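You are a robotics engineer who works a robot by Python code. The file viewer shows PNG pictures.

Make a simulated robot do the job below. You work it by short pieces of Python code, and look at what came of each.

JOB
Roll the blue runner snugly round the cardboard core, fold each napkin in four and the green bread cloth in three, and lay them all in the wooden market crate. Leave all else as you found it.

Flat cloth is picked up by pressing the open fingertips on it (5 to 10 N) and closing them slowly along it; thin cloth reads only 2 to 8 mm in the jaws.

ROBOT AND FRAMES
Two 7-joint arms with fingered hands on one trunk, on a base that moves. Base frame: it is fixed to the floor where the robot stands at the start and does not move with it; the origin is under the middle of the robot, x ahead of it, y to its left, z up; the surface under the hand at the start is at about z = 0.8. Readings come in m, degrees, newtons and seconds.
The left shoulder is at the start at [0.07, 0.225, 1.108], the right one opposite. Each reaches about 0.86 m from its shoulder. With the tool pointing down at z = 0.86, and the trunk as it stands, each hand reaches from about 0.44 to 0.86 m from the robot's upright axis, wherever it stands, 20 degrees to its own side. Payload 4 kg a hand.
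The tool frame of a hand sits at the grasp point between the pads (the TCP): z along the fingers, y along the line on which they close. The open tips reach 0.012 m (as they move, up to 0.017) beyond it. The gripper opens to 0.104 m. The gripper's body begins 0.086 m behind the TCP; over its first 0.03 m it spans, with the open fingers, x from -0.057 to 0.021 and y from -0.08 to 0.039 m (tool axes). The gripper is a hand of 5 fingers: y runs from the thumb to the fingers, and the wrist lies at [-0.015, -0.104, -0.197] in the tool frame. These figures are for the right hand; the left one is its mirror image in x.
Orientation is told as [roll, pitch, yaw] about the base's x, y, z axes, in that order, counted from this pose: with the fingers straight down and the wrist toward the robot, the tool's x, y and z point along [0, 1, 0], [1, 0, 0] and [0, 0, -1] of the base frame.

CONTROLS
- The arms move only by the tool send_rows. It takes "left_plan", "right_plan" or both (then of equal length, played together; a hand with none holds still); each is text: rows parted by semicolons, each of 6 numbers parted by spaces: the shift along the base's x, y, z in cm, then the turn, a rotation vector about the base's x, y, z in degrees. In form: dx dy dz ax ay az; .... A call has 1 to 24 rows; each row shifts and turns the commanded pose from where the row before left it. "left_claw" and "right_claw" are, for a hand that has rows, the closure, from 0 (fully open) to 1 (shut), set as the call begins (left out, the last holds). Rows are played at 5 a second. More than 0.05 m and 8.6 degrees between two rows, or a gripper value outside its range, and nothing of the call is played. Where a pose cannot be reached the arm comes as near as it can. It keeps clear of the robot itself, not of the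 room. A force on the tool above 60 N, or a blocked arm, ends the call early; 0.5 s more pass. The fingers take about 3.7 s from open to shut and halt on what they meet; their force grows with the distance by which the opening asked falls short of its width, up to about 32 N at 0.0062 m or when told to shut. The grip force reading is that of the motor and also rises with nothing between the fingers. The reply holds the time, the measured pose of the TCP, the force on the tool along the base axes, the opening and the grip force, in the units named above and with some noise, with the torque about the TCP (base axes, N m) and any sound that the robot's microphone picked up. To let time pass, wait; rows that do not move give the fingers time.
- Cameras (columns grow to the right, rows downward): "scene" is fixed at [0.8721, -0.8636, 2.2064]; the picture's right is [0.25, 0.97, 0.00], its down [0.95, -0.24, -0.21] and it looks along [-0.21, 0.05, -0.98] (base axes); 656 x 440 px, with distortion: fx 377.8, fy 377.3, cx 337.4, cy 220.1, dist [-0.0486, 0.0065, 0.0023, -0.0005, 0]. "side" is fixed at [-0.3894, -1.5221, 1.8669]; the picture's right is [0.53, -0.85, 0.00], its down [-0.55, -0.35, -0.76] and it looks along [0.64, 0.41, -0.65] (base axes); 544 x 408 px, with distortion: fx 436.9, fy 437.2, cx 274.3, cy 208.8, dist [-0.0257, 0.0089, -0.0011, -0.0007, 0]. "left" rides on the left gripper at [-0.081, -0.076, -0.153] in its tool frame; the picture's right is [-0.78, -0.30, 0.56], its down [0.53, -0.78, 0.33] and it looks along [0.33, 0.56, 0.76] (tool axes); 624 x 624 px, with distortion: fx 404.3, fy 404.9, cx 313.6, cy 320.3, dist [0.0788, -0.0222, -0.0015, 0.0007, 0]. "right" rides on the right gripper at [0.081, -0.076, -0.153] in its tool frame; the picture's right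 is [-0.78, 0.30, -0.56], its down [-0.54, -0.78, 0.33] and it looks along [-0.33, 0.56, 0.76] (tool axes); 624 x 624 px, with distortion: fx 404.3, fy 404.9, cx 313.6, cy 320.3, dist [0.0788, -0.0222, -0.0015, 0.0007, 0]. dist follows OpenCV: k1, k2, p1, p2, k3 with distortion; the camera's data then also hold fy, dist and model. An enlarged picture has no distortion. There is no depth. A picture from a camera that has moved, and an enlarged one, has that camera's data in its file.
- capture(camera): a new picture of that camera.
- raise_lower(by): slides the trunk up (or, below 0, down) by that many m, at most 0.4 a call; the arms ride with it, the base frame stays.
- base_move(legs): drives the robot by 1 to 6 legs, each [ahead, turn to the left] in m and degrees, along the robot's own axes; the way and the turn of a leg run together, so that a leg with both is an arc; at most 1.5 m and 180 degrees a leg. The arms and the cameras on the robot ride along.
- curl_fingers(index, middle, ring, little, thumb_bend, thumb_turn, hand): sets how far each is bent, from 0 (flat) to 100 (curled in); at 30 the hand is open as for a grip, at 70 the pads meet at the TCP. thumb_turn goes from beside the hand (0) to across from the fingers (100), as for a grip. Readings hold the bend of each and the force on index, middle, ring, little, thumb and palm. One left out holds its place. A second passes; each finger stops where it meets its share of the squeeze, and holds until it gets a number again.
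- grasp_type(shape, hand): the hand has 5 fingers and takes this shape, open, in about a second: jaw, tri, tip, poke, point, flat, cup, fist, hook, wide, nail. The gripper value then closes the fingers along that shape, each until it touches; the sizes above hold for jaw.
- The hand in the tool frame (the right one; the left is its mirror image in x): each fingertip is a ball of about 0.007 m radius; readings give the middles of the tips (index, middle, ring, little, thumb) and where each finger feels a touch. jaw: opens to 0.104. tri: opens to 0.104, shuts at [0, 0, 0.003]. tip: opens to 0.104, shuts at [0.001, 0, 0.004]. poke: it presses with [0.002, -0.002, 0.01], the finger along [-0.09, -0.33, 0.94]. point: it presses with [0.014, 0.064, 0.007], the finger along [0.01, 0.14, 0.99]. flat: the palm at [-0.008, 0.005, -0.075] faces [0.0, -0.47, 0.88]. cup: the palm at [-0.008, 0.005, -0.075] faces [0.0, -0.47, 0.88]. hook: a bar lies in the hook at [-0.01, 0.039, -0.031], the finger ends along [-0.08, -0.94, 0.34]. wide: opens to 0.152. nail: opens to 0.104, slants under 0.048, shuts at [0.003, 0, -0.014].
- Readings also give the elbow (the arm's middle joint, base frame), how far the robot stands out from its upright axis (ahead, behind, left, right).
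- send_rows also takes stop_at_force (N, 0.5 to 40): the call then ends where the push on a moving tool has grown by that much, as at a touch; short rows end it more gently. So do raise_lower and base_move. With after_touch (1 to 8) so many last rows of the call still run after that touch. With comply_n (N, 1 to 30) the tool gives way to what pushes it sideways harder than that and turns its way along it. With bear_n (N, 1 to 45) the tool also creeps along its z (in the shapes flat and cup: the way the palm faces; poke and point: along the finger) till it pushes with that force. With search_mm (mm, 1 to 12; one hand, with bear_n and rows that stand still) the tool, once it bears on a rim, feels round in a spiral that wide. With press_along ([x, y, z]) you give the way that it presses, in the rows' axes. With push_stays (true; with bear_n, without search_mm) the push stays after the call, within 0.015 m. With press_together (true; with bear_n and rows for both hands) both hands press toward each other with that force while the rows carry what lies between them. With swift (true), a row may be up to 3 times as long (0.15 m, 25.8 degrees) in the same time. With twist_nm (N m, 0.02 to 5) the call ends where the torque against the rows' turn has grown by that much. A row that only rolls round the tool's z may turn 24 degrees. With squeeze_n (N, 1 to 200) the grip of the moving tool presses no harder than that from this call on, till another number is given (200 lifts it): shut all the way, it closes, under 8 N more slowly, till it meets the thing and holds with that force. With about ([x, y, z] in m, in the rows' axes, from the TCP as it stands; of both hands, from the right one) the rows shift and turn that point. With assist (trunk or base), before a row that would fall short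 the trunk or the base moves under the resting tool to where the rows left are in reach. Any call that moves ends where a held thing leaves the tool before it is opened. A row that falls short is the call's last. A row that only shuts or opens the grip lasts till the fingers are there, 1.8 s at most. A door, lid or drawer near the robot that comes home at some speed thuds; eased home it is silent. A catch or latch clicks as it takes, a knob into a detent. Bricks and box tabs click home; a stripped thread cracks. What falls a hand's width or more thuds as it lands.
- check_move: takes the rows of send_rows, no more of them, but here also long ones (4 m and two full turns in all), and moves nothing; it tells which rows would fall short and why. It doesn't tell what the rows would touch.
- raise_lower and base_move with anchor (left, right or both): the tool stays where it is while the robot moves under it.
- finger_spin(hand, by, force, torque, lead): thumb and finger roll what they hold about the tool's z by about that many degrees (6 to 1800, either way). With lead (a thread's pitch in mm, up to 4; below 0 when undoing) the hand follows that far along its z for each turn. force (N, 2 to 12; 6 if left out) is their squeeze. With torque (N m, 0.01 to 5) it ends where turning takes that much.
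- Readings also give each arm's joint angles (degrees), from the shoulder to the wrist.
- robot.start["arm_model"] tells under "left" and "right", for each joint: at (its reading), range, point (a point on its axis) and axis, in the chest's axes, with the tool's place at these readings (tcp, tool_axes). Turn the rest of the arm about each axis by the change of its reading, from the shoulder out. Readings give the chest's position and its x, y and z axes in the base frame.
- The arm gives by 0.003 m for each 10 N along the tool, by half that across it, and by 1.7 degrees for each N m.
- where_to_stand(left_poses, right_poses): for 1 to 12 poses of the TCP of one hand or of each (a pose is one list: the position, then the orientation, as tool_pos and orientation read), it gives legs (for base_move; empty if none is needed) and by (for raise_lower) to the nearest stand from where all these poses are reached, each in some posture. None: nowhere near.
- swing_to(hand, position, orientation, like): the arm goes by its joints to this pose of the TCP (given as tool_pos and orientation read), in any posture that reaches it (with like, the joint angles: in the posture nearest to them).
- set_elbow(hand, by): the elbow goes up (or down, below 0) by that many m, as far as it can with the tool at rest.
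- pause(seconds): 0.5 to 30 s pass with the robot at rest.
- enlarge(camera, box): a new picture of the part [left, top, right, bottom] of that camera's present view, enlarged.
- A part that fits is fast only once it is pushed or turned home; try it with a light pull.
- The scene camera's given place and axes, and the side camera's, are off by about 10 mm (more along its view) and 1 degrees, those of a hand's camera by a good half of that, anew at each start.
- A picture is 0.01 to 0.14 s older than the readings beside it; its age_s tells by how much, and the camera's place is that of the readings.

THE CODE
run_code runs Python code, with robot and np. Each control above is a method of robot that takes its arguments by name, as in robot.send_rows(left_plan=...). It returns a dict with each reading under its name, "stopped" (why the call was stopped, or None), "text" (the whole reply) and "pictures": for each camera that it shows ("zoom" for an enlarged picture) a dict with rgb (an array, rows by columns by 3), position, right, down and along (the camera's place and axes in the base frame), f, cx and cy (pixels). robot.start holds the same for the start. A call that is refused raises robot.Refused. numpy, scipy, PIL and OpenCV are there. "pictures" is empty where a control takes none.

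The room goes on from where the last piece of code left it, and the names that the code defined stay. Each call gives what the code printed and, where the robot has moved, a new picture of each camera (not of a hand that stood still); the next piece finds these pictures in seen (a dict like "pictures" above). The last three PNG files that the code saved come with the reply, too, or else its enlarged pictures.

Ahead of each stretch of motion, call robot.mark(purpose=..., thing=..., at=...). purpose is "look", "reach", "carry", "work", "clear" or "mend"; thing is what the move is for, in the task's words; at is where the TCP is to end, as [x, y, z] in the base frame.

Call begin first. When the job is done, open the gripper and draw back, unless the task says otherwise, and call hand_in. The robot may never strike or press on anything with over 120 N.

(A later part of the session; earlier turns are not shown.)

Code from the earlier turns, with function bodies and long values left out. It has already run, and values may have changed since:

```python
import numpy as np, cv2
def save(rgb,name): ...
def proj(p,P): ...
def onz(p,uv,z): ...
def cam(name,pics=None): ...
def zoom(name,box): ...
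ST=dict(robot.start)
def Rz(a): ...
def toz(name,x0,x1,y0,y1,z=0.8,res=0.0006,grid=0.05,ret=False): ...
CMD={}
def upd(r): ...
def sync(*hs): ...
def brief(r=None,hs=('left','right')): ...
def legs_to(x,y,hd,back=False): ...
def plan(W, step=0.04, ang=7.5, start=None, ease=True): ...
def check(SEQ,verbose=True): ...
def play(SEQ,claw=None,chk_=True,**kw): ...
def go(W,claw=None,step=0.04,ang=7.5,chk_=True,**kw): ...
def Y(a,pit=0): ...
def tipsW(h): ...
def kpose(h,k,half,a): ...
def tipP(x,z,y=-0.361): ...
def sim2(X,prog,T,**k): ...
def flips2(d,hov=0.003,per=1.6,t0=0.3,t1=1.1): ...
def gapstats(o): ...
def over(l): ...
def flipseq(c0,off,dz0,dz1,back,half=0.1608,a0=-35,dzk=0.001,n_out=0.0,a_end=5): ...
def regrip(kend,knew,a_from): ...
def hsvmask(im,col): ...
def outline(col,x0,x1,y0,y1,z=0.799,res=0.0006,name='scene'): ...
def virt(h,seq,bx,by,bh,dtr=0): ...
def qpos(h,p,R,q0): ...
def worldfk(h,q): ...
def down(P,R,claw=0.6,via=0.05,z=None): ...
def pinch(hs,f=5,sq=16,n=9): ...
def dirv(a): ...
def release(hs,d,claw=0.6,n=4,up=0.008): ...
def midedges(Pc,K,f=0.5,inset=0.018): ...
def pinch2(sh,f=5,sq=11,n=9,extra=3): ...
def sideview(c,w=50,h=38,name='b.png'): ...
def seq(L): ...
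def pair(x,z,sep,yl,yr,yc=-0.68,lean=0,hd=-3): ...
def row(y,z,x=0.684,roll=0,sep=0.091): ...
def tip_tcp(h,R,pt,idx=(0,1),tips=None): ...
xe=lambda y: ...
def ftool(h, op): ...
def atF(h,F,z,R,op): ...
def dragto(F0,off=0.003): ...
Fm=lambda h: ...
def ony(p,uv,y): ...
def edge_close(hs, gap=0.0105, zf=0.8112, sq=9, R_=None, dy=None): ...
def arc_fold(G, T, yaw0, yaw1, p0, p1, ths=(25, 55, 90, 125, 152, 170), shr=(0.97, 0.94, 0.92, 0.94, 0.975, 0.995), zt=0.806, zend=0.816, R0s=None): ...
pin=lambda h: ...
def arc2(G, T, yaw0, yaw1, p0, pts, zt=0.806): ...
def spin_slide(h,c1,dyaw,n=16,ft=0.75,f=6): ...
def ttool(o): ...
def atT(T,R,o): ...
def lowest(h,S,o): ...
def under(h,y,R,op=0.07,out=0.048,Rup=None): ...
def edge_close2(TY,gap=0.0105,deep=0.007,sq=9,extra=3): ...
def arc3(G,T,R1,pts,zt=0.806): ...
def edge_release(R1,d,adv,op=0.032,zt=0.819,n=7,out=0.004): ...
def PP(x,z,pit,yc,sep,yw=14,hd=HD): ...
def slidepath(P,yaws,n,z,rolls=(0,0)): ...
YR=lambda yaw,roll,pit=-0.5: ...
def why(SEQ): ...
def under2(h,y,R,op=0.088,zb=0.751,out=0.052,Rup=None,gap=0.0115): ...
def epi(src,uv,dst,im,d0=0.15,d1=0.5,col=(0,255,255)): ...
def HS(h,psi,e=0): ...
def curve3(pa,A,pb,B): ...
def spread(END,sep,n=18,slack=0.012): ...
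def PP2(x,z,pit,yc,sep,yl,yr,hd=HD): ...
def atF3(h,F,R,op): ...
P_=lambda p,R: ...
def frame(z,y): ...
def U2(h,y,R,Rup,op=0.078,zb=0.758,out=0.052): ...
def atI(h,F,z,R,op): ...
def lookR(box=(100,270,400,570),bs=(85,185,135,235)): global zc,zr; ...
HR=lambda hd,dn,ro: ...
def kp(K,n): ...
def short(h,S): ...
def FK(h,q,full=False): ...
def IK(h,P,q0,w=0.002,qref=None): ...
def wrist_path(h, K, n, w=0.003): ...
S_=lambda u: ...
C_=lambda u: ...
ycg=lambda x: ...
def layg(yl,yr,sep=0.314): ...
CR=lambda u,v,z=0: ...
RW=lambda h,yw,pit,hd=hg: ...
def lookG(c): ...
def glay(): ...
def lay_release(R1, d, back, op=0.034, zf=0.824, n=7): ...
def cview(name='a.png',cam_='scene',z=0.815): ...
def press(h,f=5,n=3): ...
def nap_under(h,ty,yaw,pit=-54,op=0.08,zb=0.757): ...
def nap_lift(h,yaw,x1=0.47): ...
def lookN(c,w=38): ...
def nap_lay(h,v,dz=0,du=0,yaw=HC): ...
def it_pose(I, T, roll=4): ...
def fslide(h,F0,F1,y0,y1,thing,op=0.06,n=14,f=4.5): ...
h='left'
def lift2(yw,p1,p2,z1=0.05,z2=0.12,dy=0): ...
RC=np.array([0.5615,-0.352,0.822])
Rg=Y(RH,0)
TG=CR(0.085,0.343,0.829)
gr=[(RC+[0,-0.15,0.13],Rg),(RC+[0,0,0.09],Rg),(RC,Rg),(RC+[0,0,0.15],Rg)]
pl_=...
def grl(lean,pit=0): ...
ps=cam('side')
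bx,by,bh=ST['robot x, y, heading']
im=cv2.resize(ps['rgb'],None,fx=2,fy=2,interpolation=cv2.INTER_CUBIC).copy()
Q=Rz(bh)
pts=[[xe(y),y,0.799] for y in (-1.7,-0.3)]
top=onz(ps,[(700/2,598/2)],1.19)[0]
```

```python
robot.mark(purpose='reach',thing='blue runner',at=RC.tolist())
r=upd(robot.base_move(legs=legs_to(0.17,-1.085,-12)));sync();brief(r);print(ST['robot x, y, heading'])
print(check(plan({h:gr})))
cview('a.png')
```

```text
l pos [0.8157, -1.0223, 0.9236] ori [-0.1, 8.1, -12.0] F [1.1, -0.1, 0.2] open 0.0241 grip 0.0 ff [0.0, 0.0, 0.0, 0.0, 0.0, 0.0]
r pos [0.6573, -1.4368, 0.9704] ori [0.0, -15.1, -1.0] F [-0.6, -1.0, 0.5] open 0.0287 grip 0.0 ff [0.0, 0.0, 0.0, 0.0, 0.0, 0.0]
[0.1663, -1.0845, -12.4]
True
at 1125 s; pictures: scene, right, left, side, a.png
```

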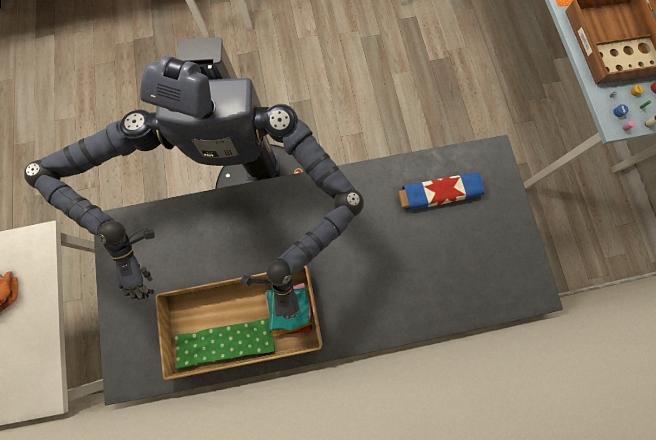

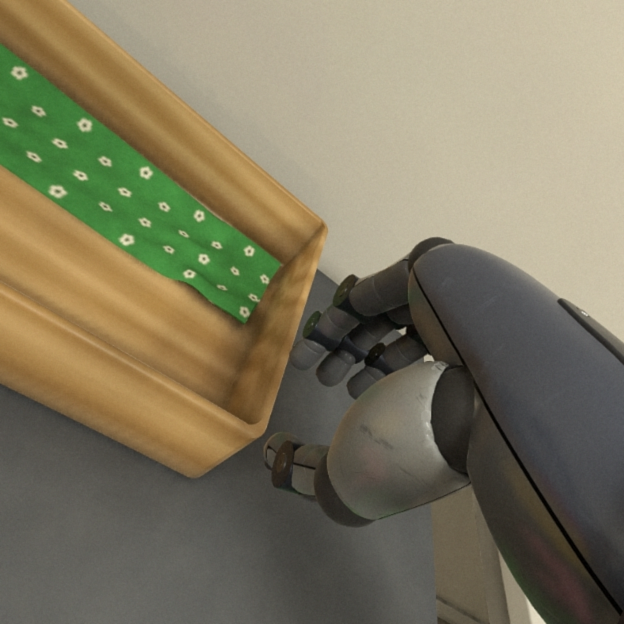

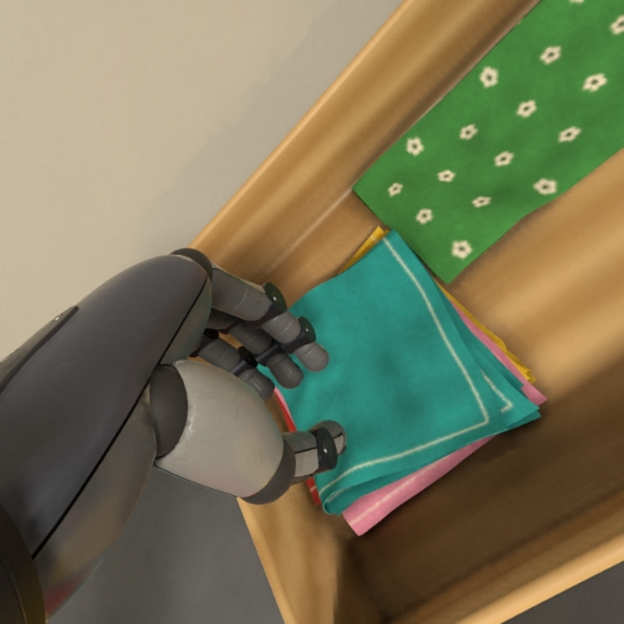

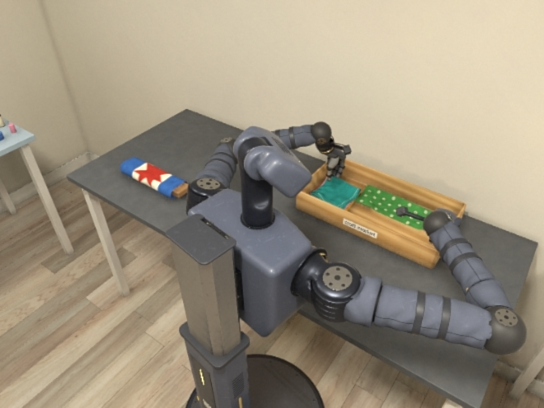

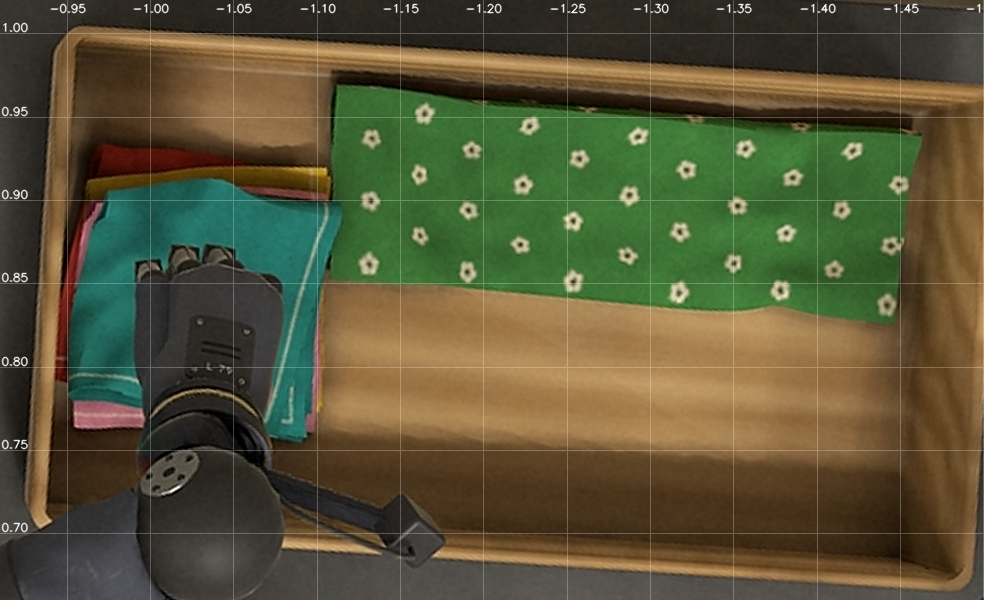

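```python
robot.mark(purpose='reach',thing='blue runner',at=RC.tolist())
r=upd(robot.grasp_type(shape='wide',hand='left'));print(ST['left_opening'],ST['left_fingertips'])
pr,Rr=CMD['right']
W={'left':[(np.array([0.74,-0.85,0.95]),Y(-8,5)),(np.array([0.61,-0.50,0.94]),Y(-4,1)),(RC+[0,-0.008,0.075],Rg)],
   'right':[(np.array([0.62,-1.48,0.972]),Y(-5,-15)),(np.array([0.55,-1.56,0.975]),Y(-13,-15)),(np.array([0.53,-1.58,0.975]),Y(-15,-15))]}
r=go(W,claw={'left':1-0.126/0.152},step=0.04);brief(r);print(tipsW('left').round(3),ST['left_joint angles'])
im=toz('scene',0.44,0.70,-0.58,-0.14,z=0.825,res=0.0005);save(im,'a.png')
```

```text
0.1472 [[-0.006, 0.0825, -0.0131], [0.0107, 0.079, -0.0099], [0.0275, 0.079, -0.014], [0.0465, 0.0722, -0.0312], [0.0015, -0.0821, -0.0134]]
l pos [0.5611, -0.3603, 0.8971] ori [0.0, -0.2, -3.2] F [0.3, -0.7, 0.5] open 0.1261 grip 0.0 ff [0.0, 0.0, 0.1, 0.1, 0.0, 0.0]
r pos [0.5304, -1.5798, 0.975] ori [0.0, -15.1, -14.7] F [0.9, -1.4, -0.2] open 0.0287 grip 0.1 ff [0.0, 0.0, 0.0, 0.1, 0.1, 0.1]
   left joints allow a turn about the tool's z of : [40.0, -170.0]
   right joints allow a turn about the tool's z of : [120.0, -210.0]
[[ 0.63  -0.371  0.901]
 [ 0.632 -0.353  0.9  ]
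 [ 0.634 -0.337  0.904]
 [ 0.63  -0.321  0.925]
 [ 0.49  -0.357  0.901]] [86.7, 114.5, -94.1, 62.0, 123.7, -59.1, -53.3]
at 1130 s; pictures: scene, right, left, side, a.png
```

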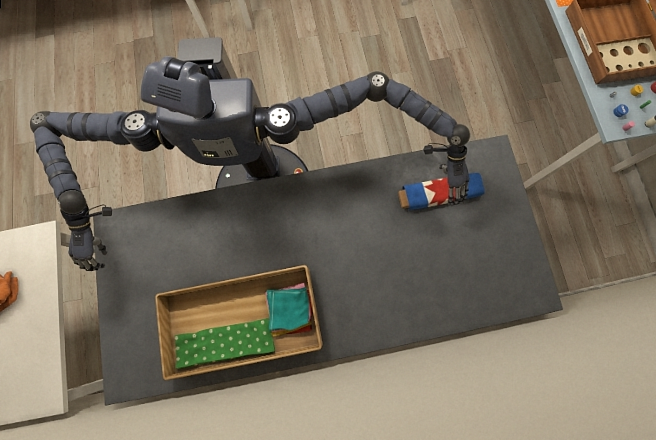

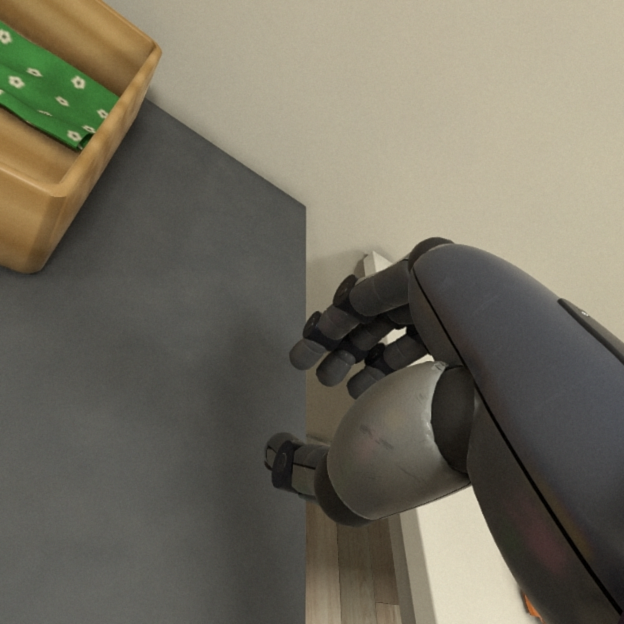

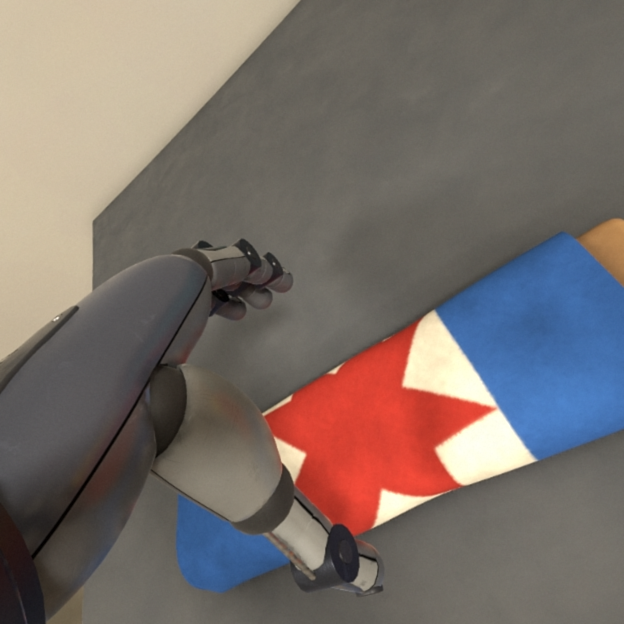

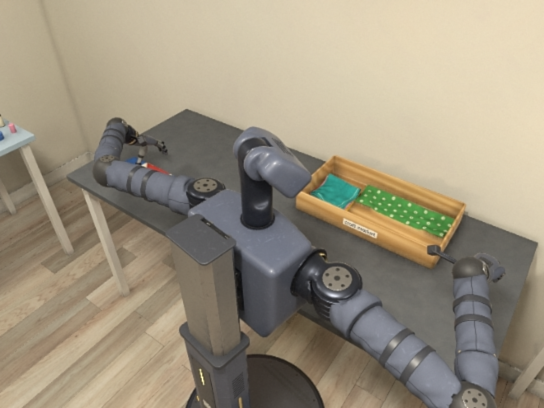

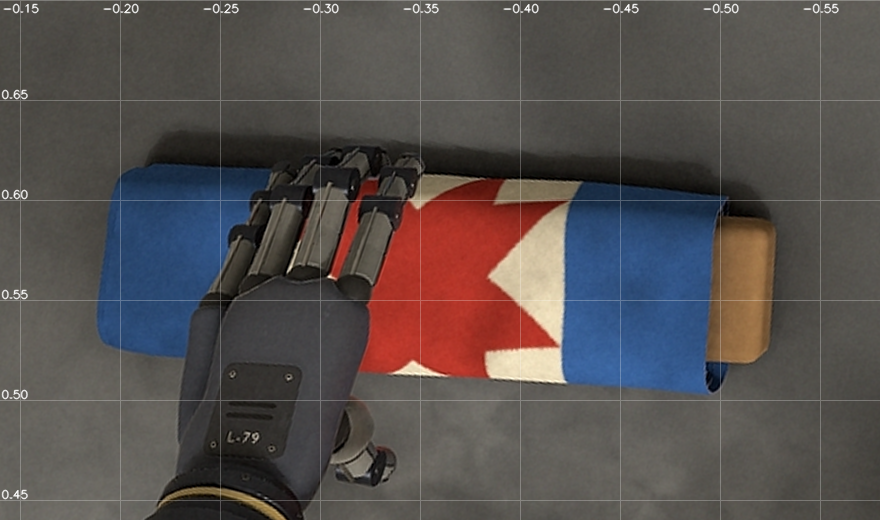

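```python
pl=cam('left')
print('far',onz(pl,[(436,311),(563,232),(265,411)],0.826).round(3))
print('near',onz(pl,[(537,460),(375,528),(620,432)],0.815).round(3))
G=np.array([0.563,-0.357,0.820])
r=go({h:[(G+[0,0,0.035],Rg),(G,Rg)]},step=0.018);brief(r,[h]);print(tipsW(h).round(3))
```

```text
far [[ 0.598 -0.426  0.826]
 [ 0.595 -0.501  0.826]
 [ 0.608 -0.288  0.826]]
near [[ 0.506 -0.424  0.815]
 [ 0.512 -0.329  0.815]
 [ 0.502 -0.46   0.815]]
l pos [0.5622, -0.3569, 0.8207] ori [0.1, -0.1, -3.2] F [1.5, -0.6, 0.3] open 0.1261 grip 0.1 ff [0.0, 0.0, 0.0, 0.0, 0.2, 0.1]
   left joints allow a turn about the tool's z of : [20.0, -30.0]
[[ 0.631 -0.367  0.825]
 [ 0.633 -0.349  0.823]
 [ 0.635 -0.334  0.828]
 [ 0.631 -0.318  0.848]
 [ 0.492 -0.353  0.824]]
at 1131 s; pictures: scene, left, side
```

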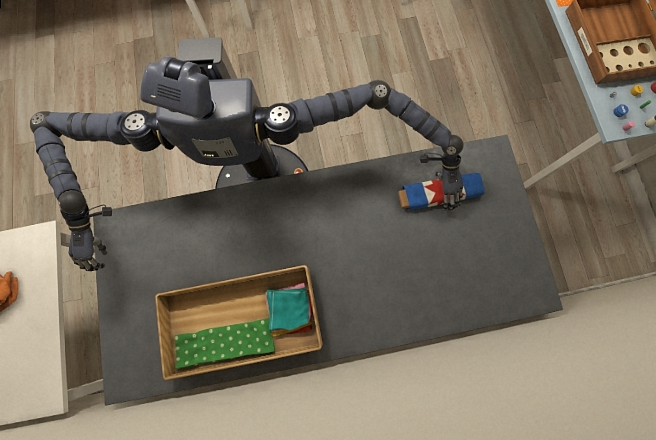

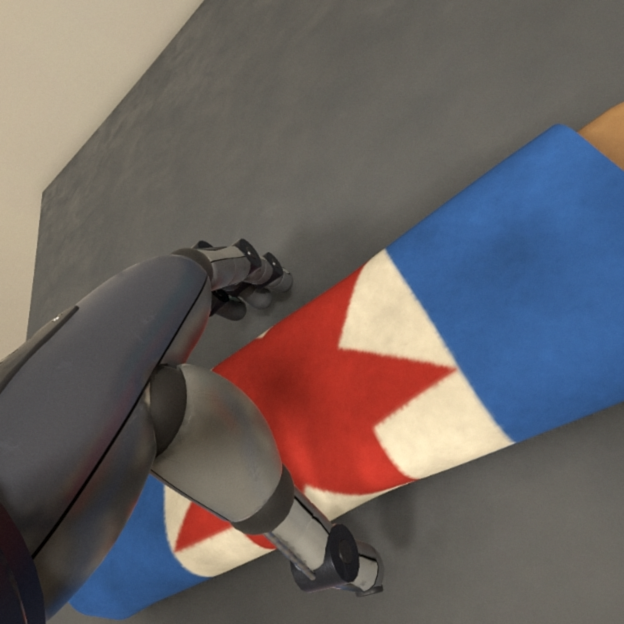

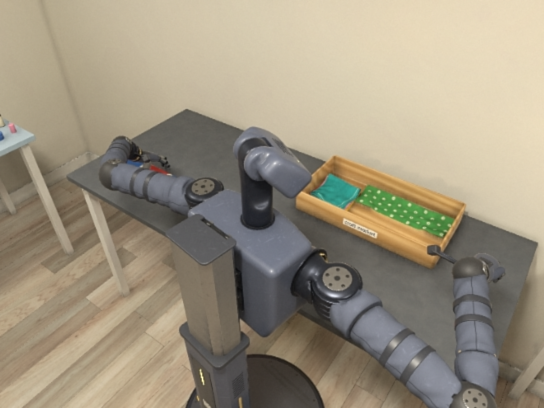

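```python
G=np.array([0.5612,-0.357,0.819])
r=play({h:[(G,Rg)]*9},claw=1.0,chk_=False,squeeze_n=15);brief(r,[h]);print(tipsW(h).round(3))
im=toz('scene',0.44,0.70,-0.58,-0.14,z=0.825,res=0.0005);save(im,'a.png')
```

```text
l pos [0.5605, -0.3572, 0.8194] ori [0.2, -0.2, -3.2] F [1.3, 0.0, 1.0] open 0.0818 grip 0.1 ff [0.0, 0.1, 0.0, 0.0, 0.1, 0.1]
   left_mean force : [1.14, -0.05, 0.75]
   right_mean force : [0.83, -1.28, -0.12]
   left joints allow a turn about the tool's z of : [20.0, -30.0]
[[ 0.616 -0.366  0.816]
 [ 0.601 -0.348  0.816]
 [ 0.6   -0.332  0.82 ]
 [ 0.602 -0.317  0.83 ]
 [ 0.511 -0.355  0.816]]
at 1134 s; pictures: scene, left, side, a.png
```

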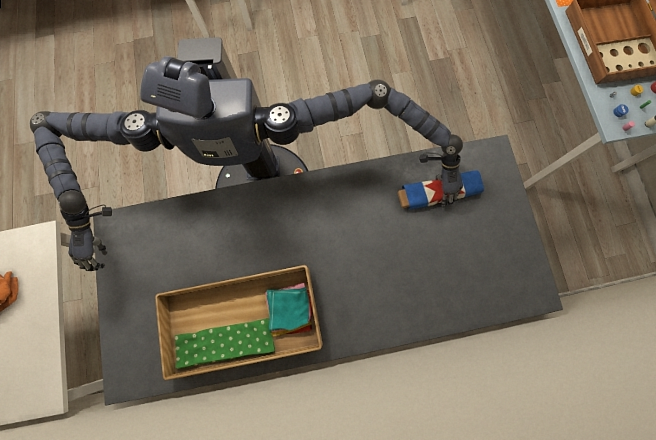

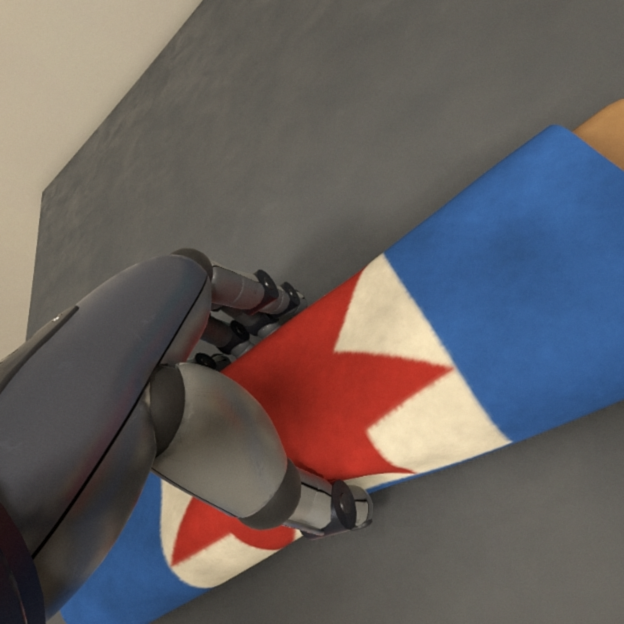

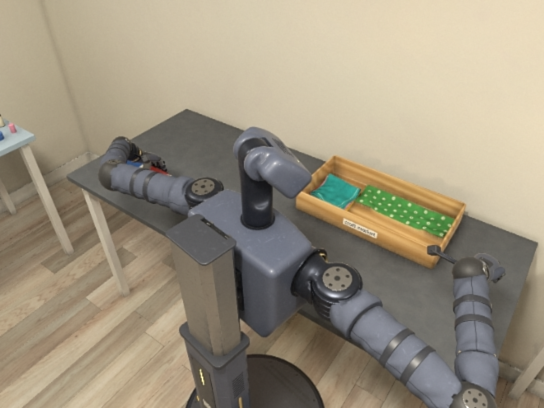

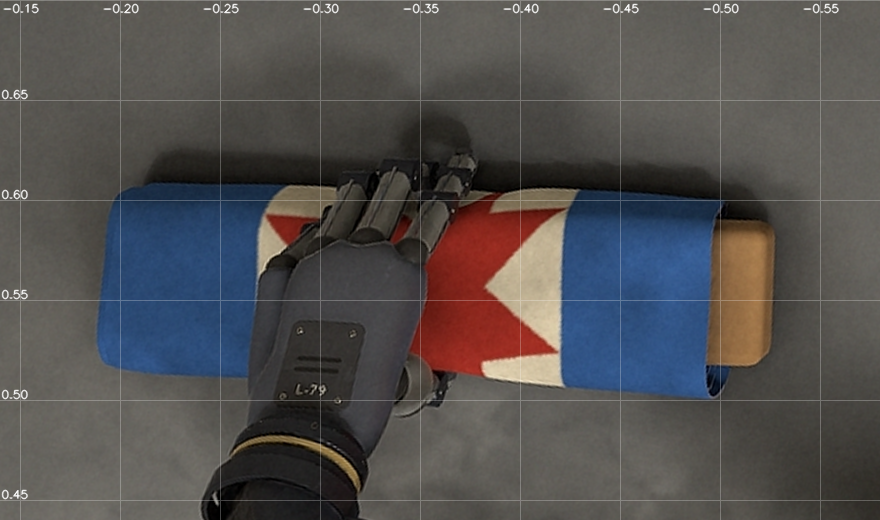

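```python
r=play({h:[(G,Rg)]*4},chk_=False);brief(r,[h]);print(tipsW(h).round(3),ST['left_bend'])
im=toz('scene',0.44,0.70,-0.58,-0.14,z=0.825,res=0.0005);save(im,'a.png')
```

```text
l pos [0.5598, -0.3571, 0.8199] ori [0.2, -0.2, -3.1] F [-0.4, 0.2, 2.8] open 0.0832 grip 15.0 ff [0.0, 0.0, 0.0, 0.0, 0.0, 0.0]
   left_mean force : [0.99, 0.17, 1.91]
   right_mean force : [0.84, -1.27, -0.11]
   left joints allow a turn about the tool's z of : [20.0, -30.0]
[[ 0.608 -0.366  0.814]
 [ 0.602 -0.347  0.815]
 [ 0.602 -0.332  0.819]
 [ 0.604 -0.318  0.833]
 [ 0.514 -0.357  0.815]] [36.0, 43.0, 45.0, 45.0, 39.0, 98.0]
at 1135 s; pictures: scene, side, a.png
```

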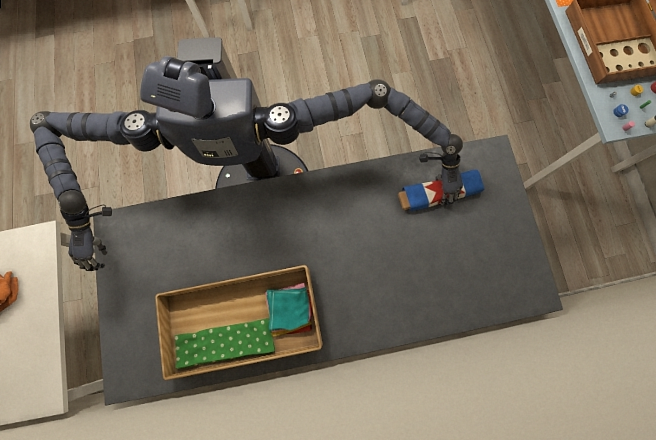

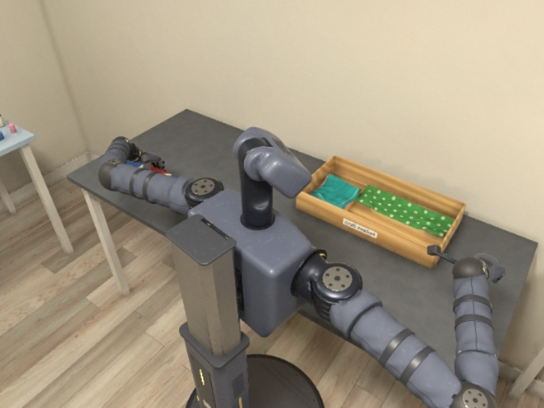

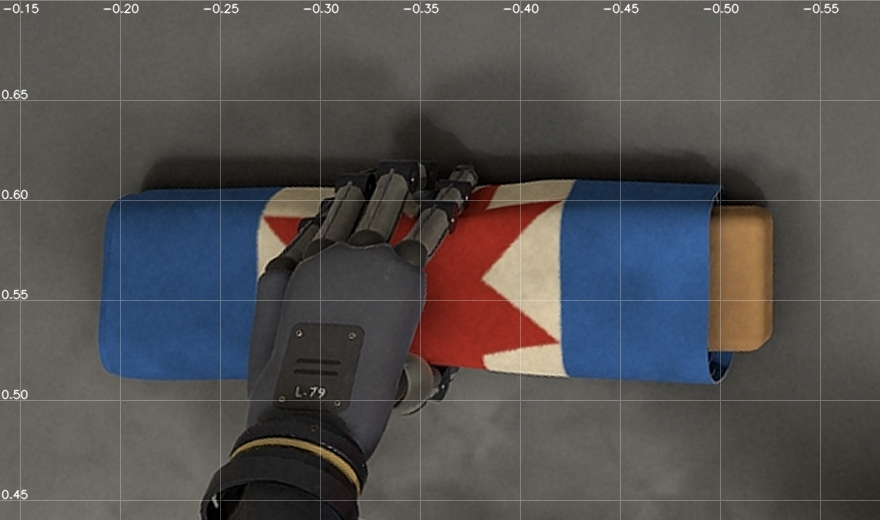

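```python
robot.mark(purpose='carry',thing='blue runner',at=TG.tolist())
r=go({h:[(G+[0,-0.002,0.025],Rg),(G+[0.003,-0.02,0.075],Rg)]},step=0.012);brief(r,[h]);print(tipsW(h).round(3),ST['left_bend'])
im=toz('scene',0.44,0.70,-0.60,-0.14,z=0.90,res=0.0005);save(im,'a.png')
p=cam('side');uv=proj(p,[[0.563,-0.42,0.88]])[0];ww=48
save(zoom('side',[uv[0]-ww,uv[1]-ww*0.75,uv[0]+ww,uv[1]+ww*0.75])['rgb'],'b.png')
```

```text
l pos [0.5643, -0.3773, 0.8937] ori [0.1, -0.1, -3.2] F [0.3, -0.6, -1.5] open 0.0828 grip 15.2 ff [0.0, 0.0, 0.0, 0.1, 0.1, 0.1]
   left joints allow a turn about the tool's z of : [50.0, -160.0]
[[ 0.612 -0.386  0.888]
 [ 0.606 -0.367  0.888]
 [ 0.606 -0.351  0.893]
 [ 0.609 -0.337  0.906]
 [ 0.519 -0.377  0.889]] [36.0, 44.0, 45.0, 45.0, 39.0, 98.0]
at 1138 s; pictures: scene, left, side, a.png, b.png
```

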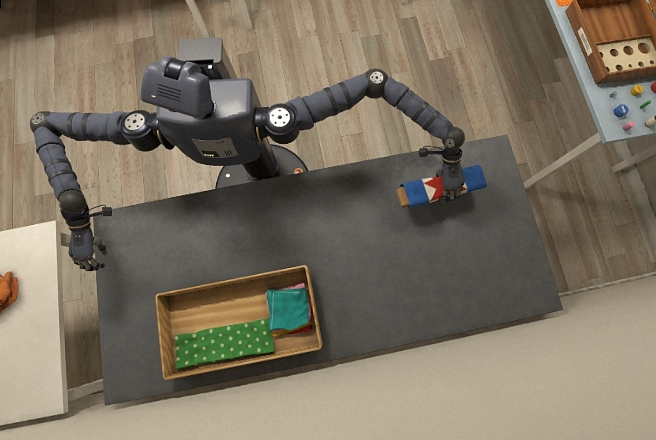

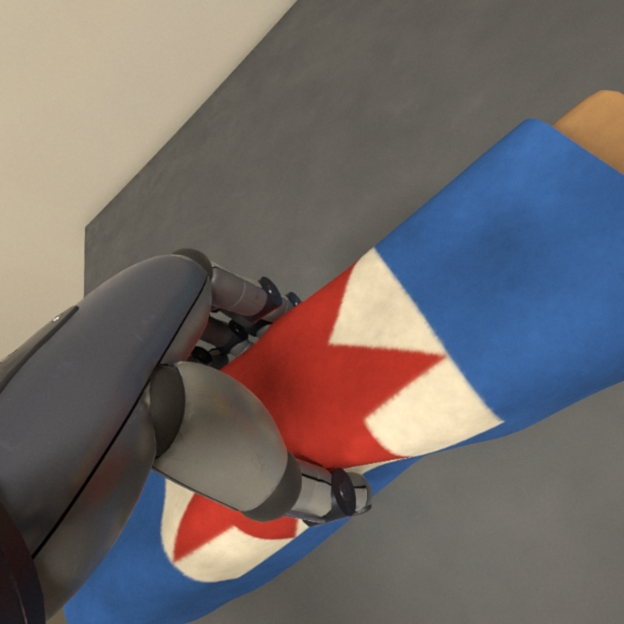

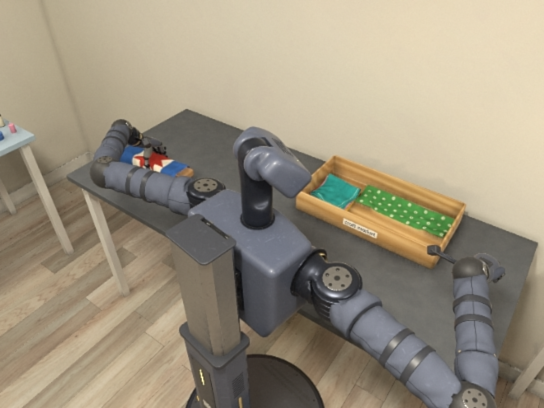

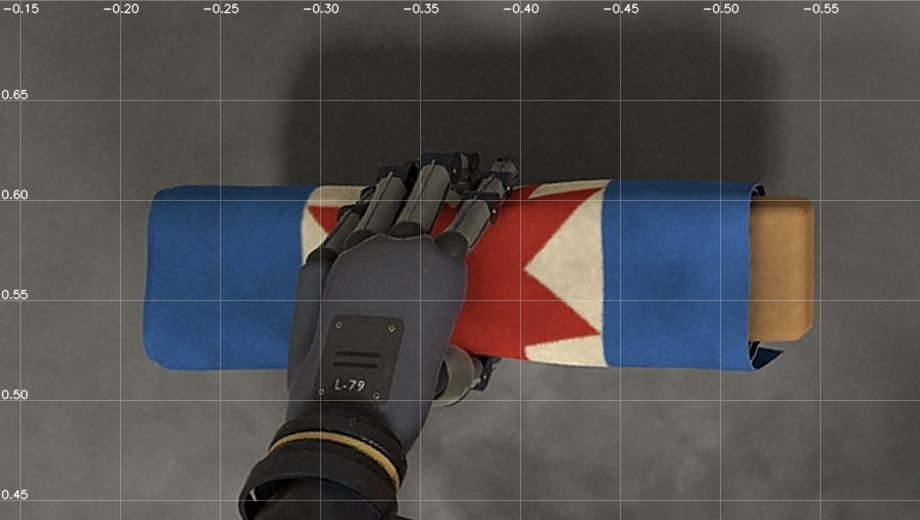

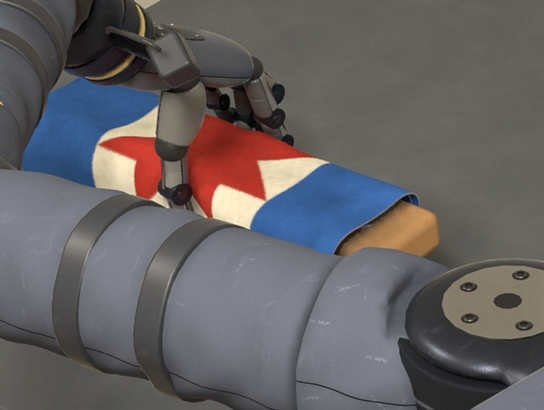

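```python
Rp=Y(-7.3,0)
W=[(np.array([0.60,-0.55,0.96]),Y(-4,0)),(np.array([0.73,-0.92,0.98]),Y(-6,0)),(CR(0.118,0.30,0.965),Rp),(CR(0.125,0.339,0.935),Rp)]
fin=[(CR(0.125,0.341,0.865),Rp),(CR(0.085,0.341,0.826),Rp)]
print(check(plan({h:W+fin},step=0.03)))
robot.mark(purpose='carry',thing='blue runner',at=fin[-1][0].tolist())
r=go({h:W},step=0.032);brief(r,[h]);print(tipsW(h).round(3),ST['left_joint angles'])
cview('a.png',z=0.882)
```

```text
True
l pos [0.8217, -1.2815, 0.9355] ori [0.2, 0.0, -7.5] F [0.3, -0.5, -0.8] open 0.0832 grip 14.9 ff [0.0, 0.1, 0.0, 0.1, 0.0, 0.0]
   left joints allow a turn about the tool's z of : [90.0, -40.0]
[[ 0.869 -1.294  0.929]
 [ 0.864 -1.275  0.93 ]
 [ 0.865 -1.259  0.935]
 [ 0.869 -1.245  0.947]
 [ 0.776 -1.278  0.931]] [79.7, -1.0, -68.4, 61.1, 37.5, -85.4, 59.9]
at 1148 s; pictures: scene, left, side, a.png
```

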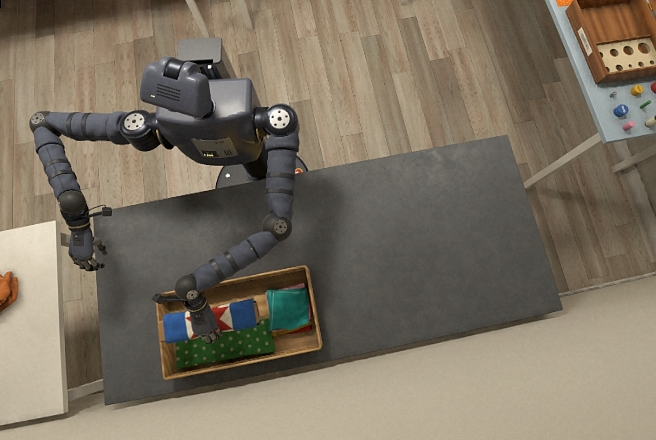

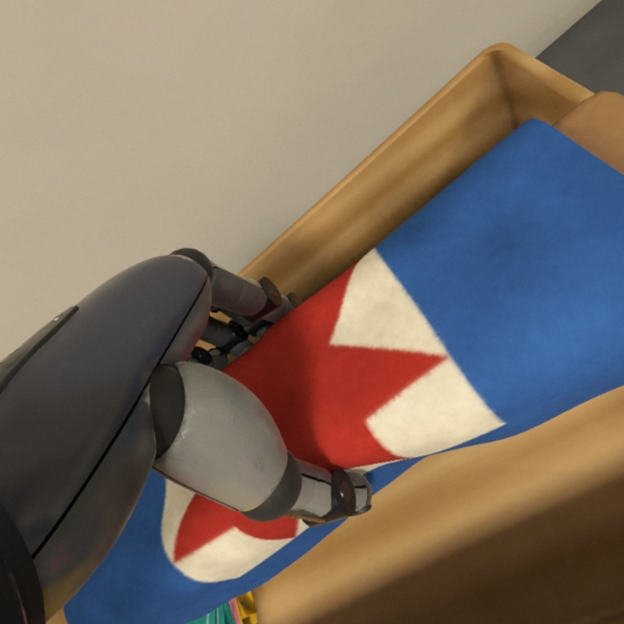

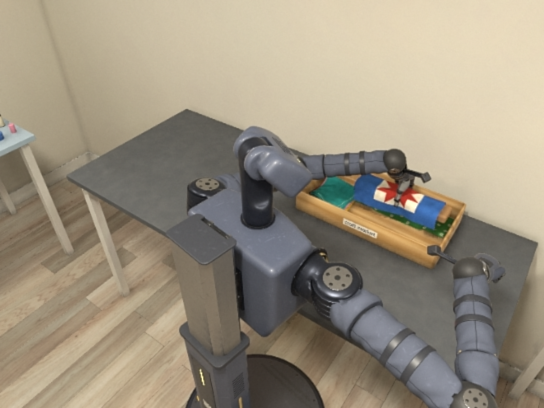

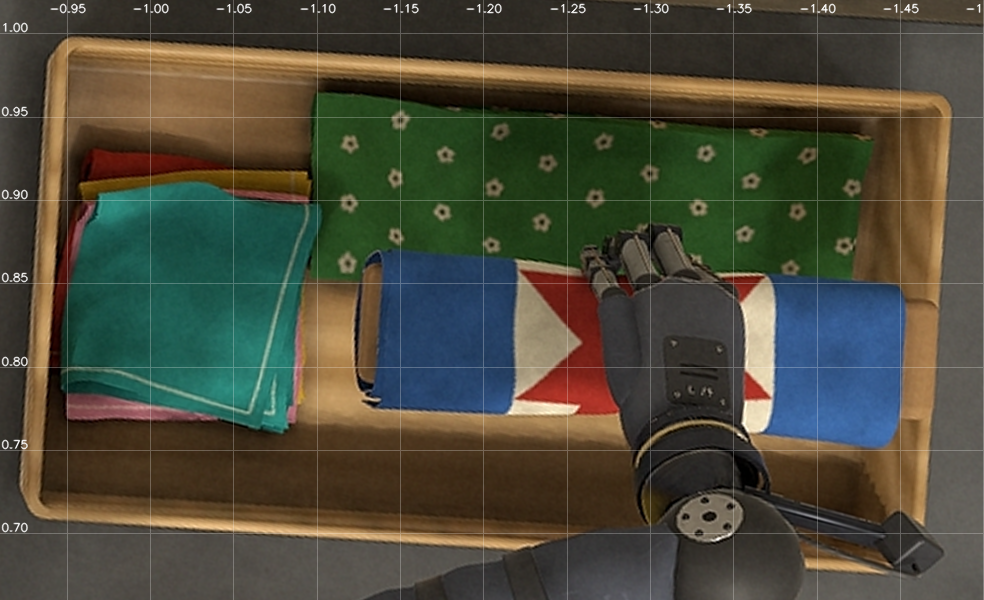

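```python
p=cam('side');uv=proj(p,[[0.80,-1.29,0.90]])[0];ww=60
pz=zoom('side',[uv[0]-ww,uv[1]-ww*0.75,uv[0]+ww,uv[1]+ww*0.75]);im=pz['rgb'].copy()
for z in (0.93,0.91,0.89,0.87):
    q=proj(pz,[CR(0.078,0.45,z),CR(0.078,0.48,z)]);cv2.polylines(im,[np.int32(q)],False,(255,255,0),1);cv2.putText(im,str(z),tuple(np.int32(q[1])),0,0.35,(255,255,0),1)
save(cv2.resize(im,None,fx=1.6,fy=1.6,interpolation=cv2.INTER_CUBIC),'a.png')
p=cam('scene');uv=proj(p,[[0.81,-1.13,0.92]])[0];ww=20
save(zoom('scene',[uv[0]-ww,uv[1]-ww,uv[0]+ww,uv[1]+ww])['rgb'],'b.png')
```

```text
at 1148 s; pictures: a.png, b.png
```

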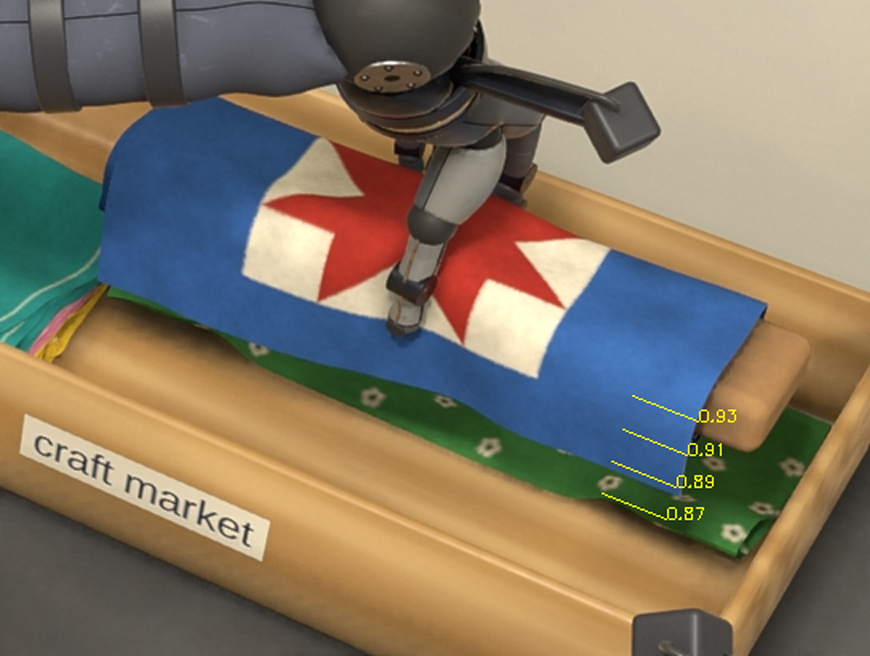

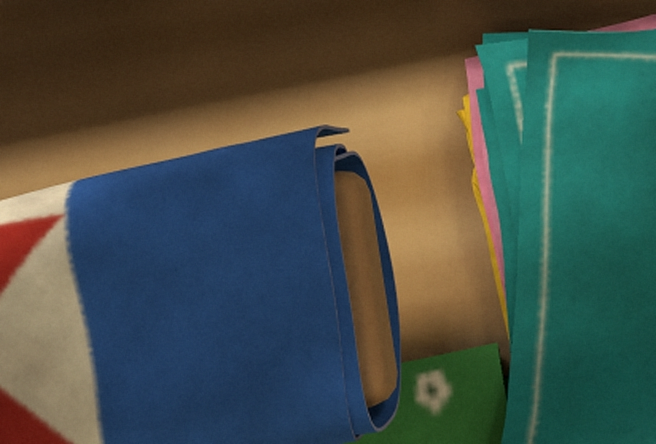

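```python
v0=0.338
W=[(CR(0.127,v0,0.885),Rp),(CR(0.123,v0,0.855),Rp),(CR(0.109,v0,0.846),Rp),(CR(0.097,v0,0.837),Rp),(CR(0.088,v0,0.8295),Rp),(CR(0.085,v0,0.8268),Rp)]
S=plan({h:W[:1]},step=0.018,ease=False)[h]
S=S+plan({h:W[1:]},step=0.008,start={h:W[0]},ease=False)[h]
print(len(S))
r=play({h:S},stop_at_force=12);brief(r,[h]);print(tipsW(h).round(3))
cview('a.png')
p=cam('side');uv=proj(p,[[0.80,-1.29,0.84]])[0];ww=60
save(zoom('side',[uv[0]-ww,uv[1]-ww*0.75,uv[0]+ww,uv[1]+ww*0.75])['rgb'],'b.png')
```

```text
13
l pos [0.7818, -1.2777, 0.829] ori [0.3, -0.1, -7.5] F [2.0, -0.4, 1.7] open 0.0832 grip 14.8 ff [0.0, 0.0, 0.1, 0.0, 0.0, 0.0]
   left joints allow a turn about the tool's z of : [100.0, -50.0]
[[ 0.829 -1.29   0.823]
 [ 0.824 -1.272  0.825]
 [ 0.825 -1.255  0.829]
 [ 0.829 -1.241  0.841]
 [ 0.736 -1.274  0.824]]
at 1154 s; pictures: scene, left, side, a.png, b.png
```

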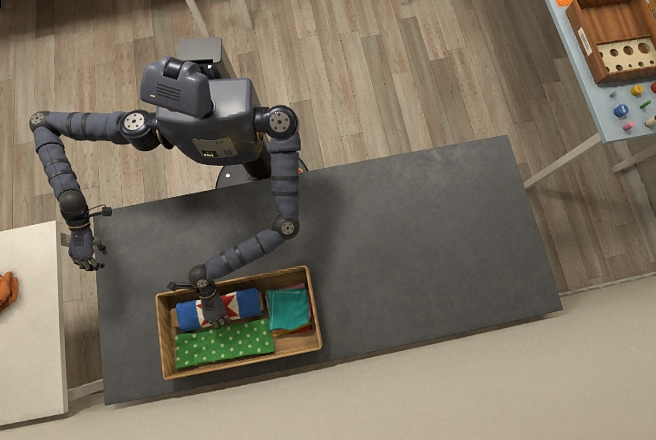

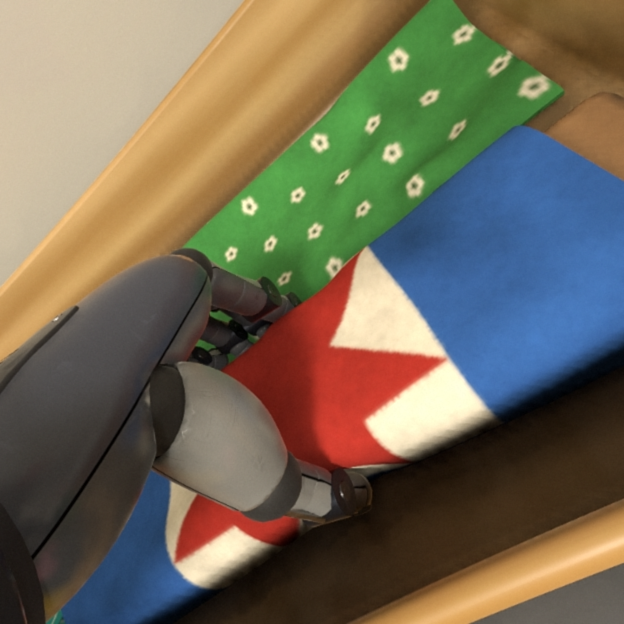

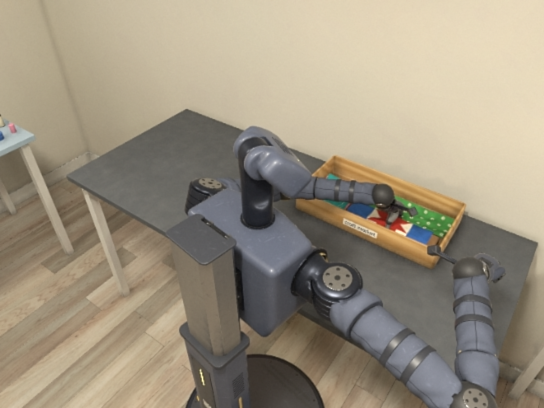

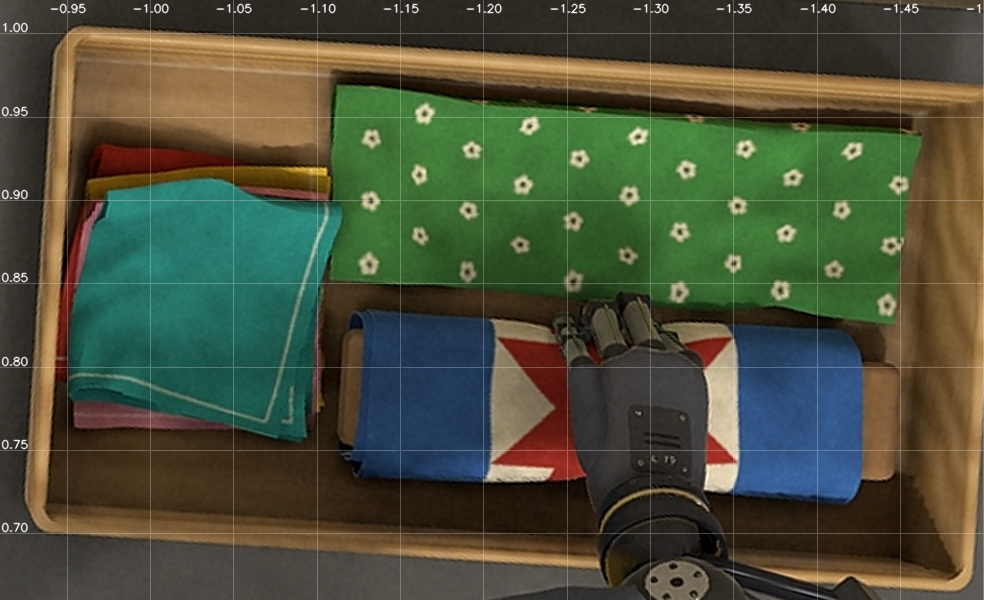

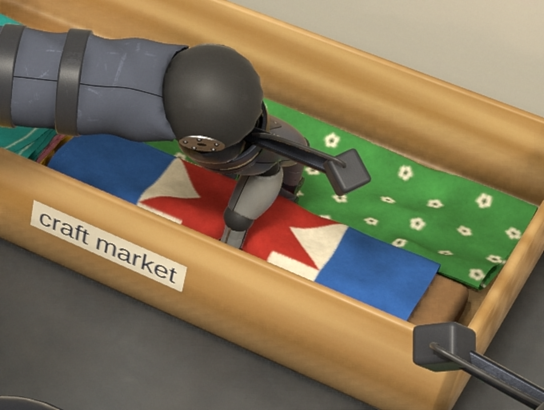

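```python
sync(h);p,R=CMD[h]
robot.mark(purpose='clear',thing='blue runner',at=(p+[-0.02,0.02,0.12]).tolist())
r=play({h:[(p+[0.0003*i,0,0],R) for i in range(1,6)]},claw=1-0.113/0.152,chk_=False);brief(r,[h]);print(tipsW(h).round(3))
cview('a.png')
```

```text
l pos [0.783, -1.2778, 0.8266] ori [0.3, 0.1, -7.5] F [0.2, -1.5, 0.6] open 0.1109 grip 0.0 ff [0.1, 0.0, 0.1, 0.0, 0.0, 0.0]
   left joints allow a turn about the tool's z of : [100.0, -50.0]
[[ 0.841 -1.29   0.825]
 [ 0.848 -1.275  0.826]
 [ 0.849 -1.258  0.828]
 [ 0.849 -1.243  0.849]
 [ 0.72  -1.269  0.828]]
at 1157 s; pictures: scene, left, side, a.png
```

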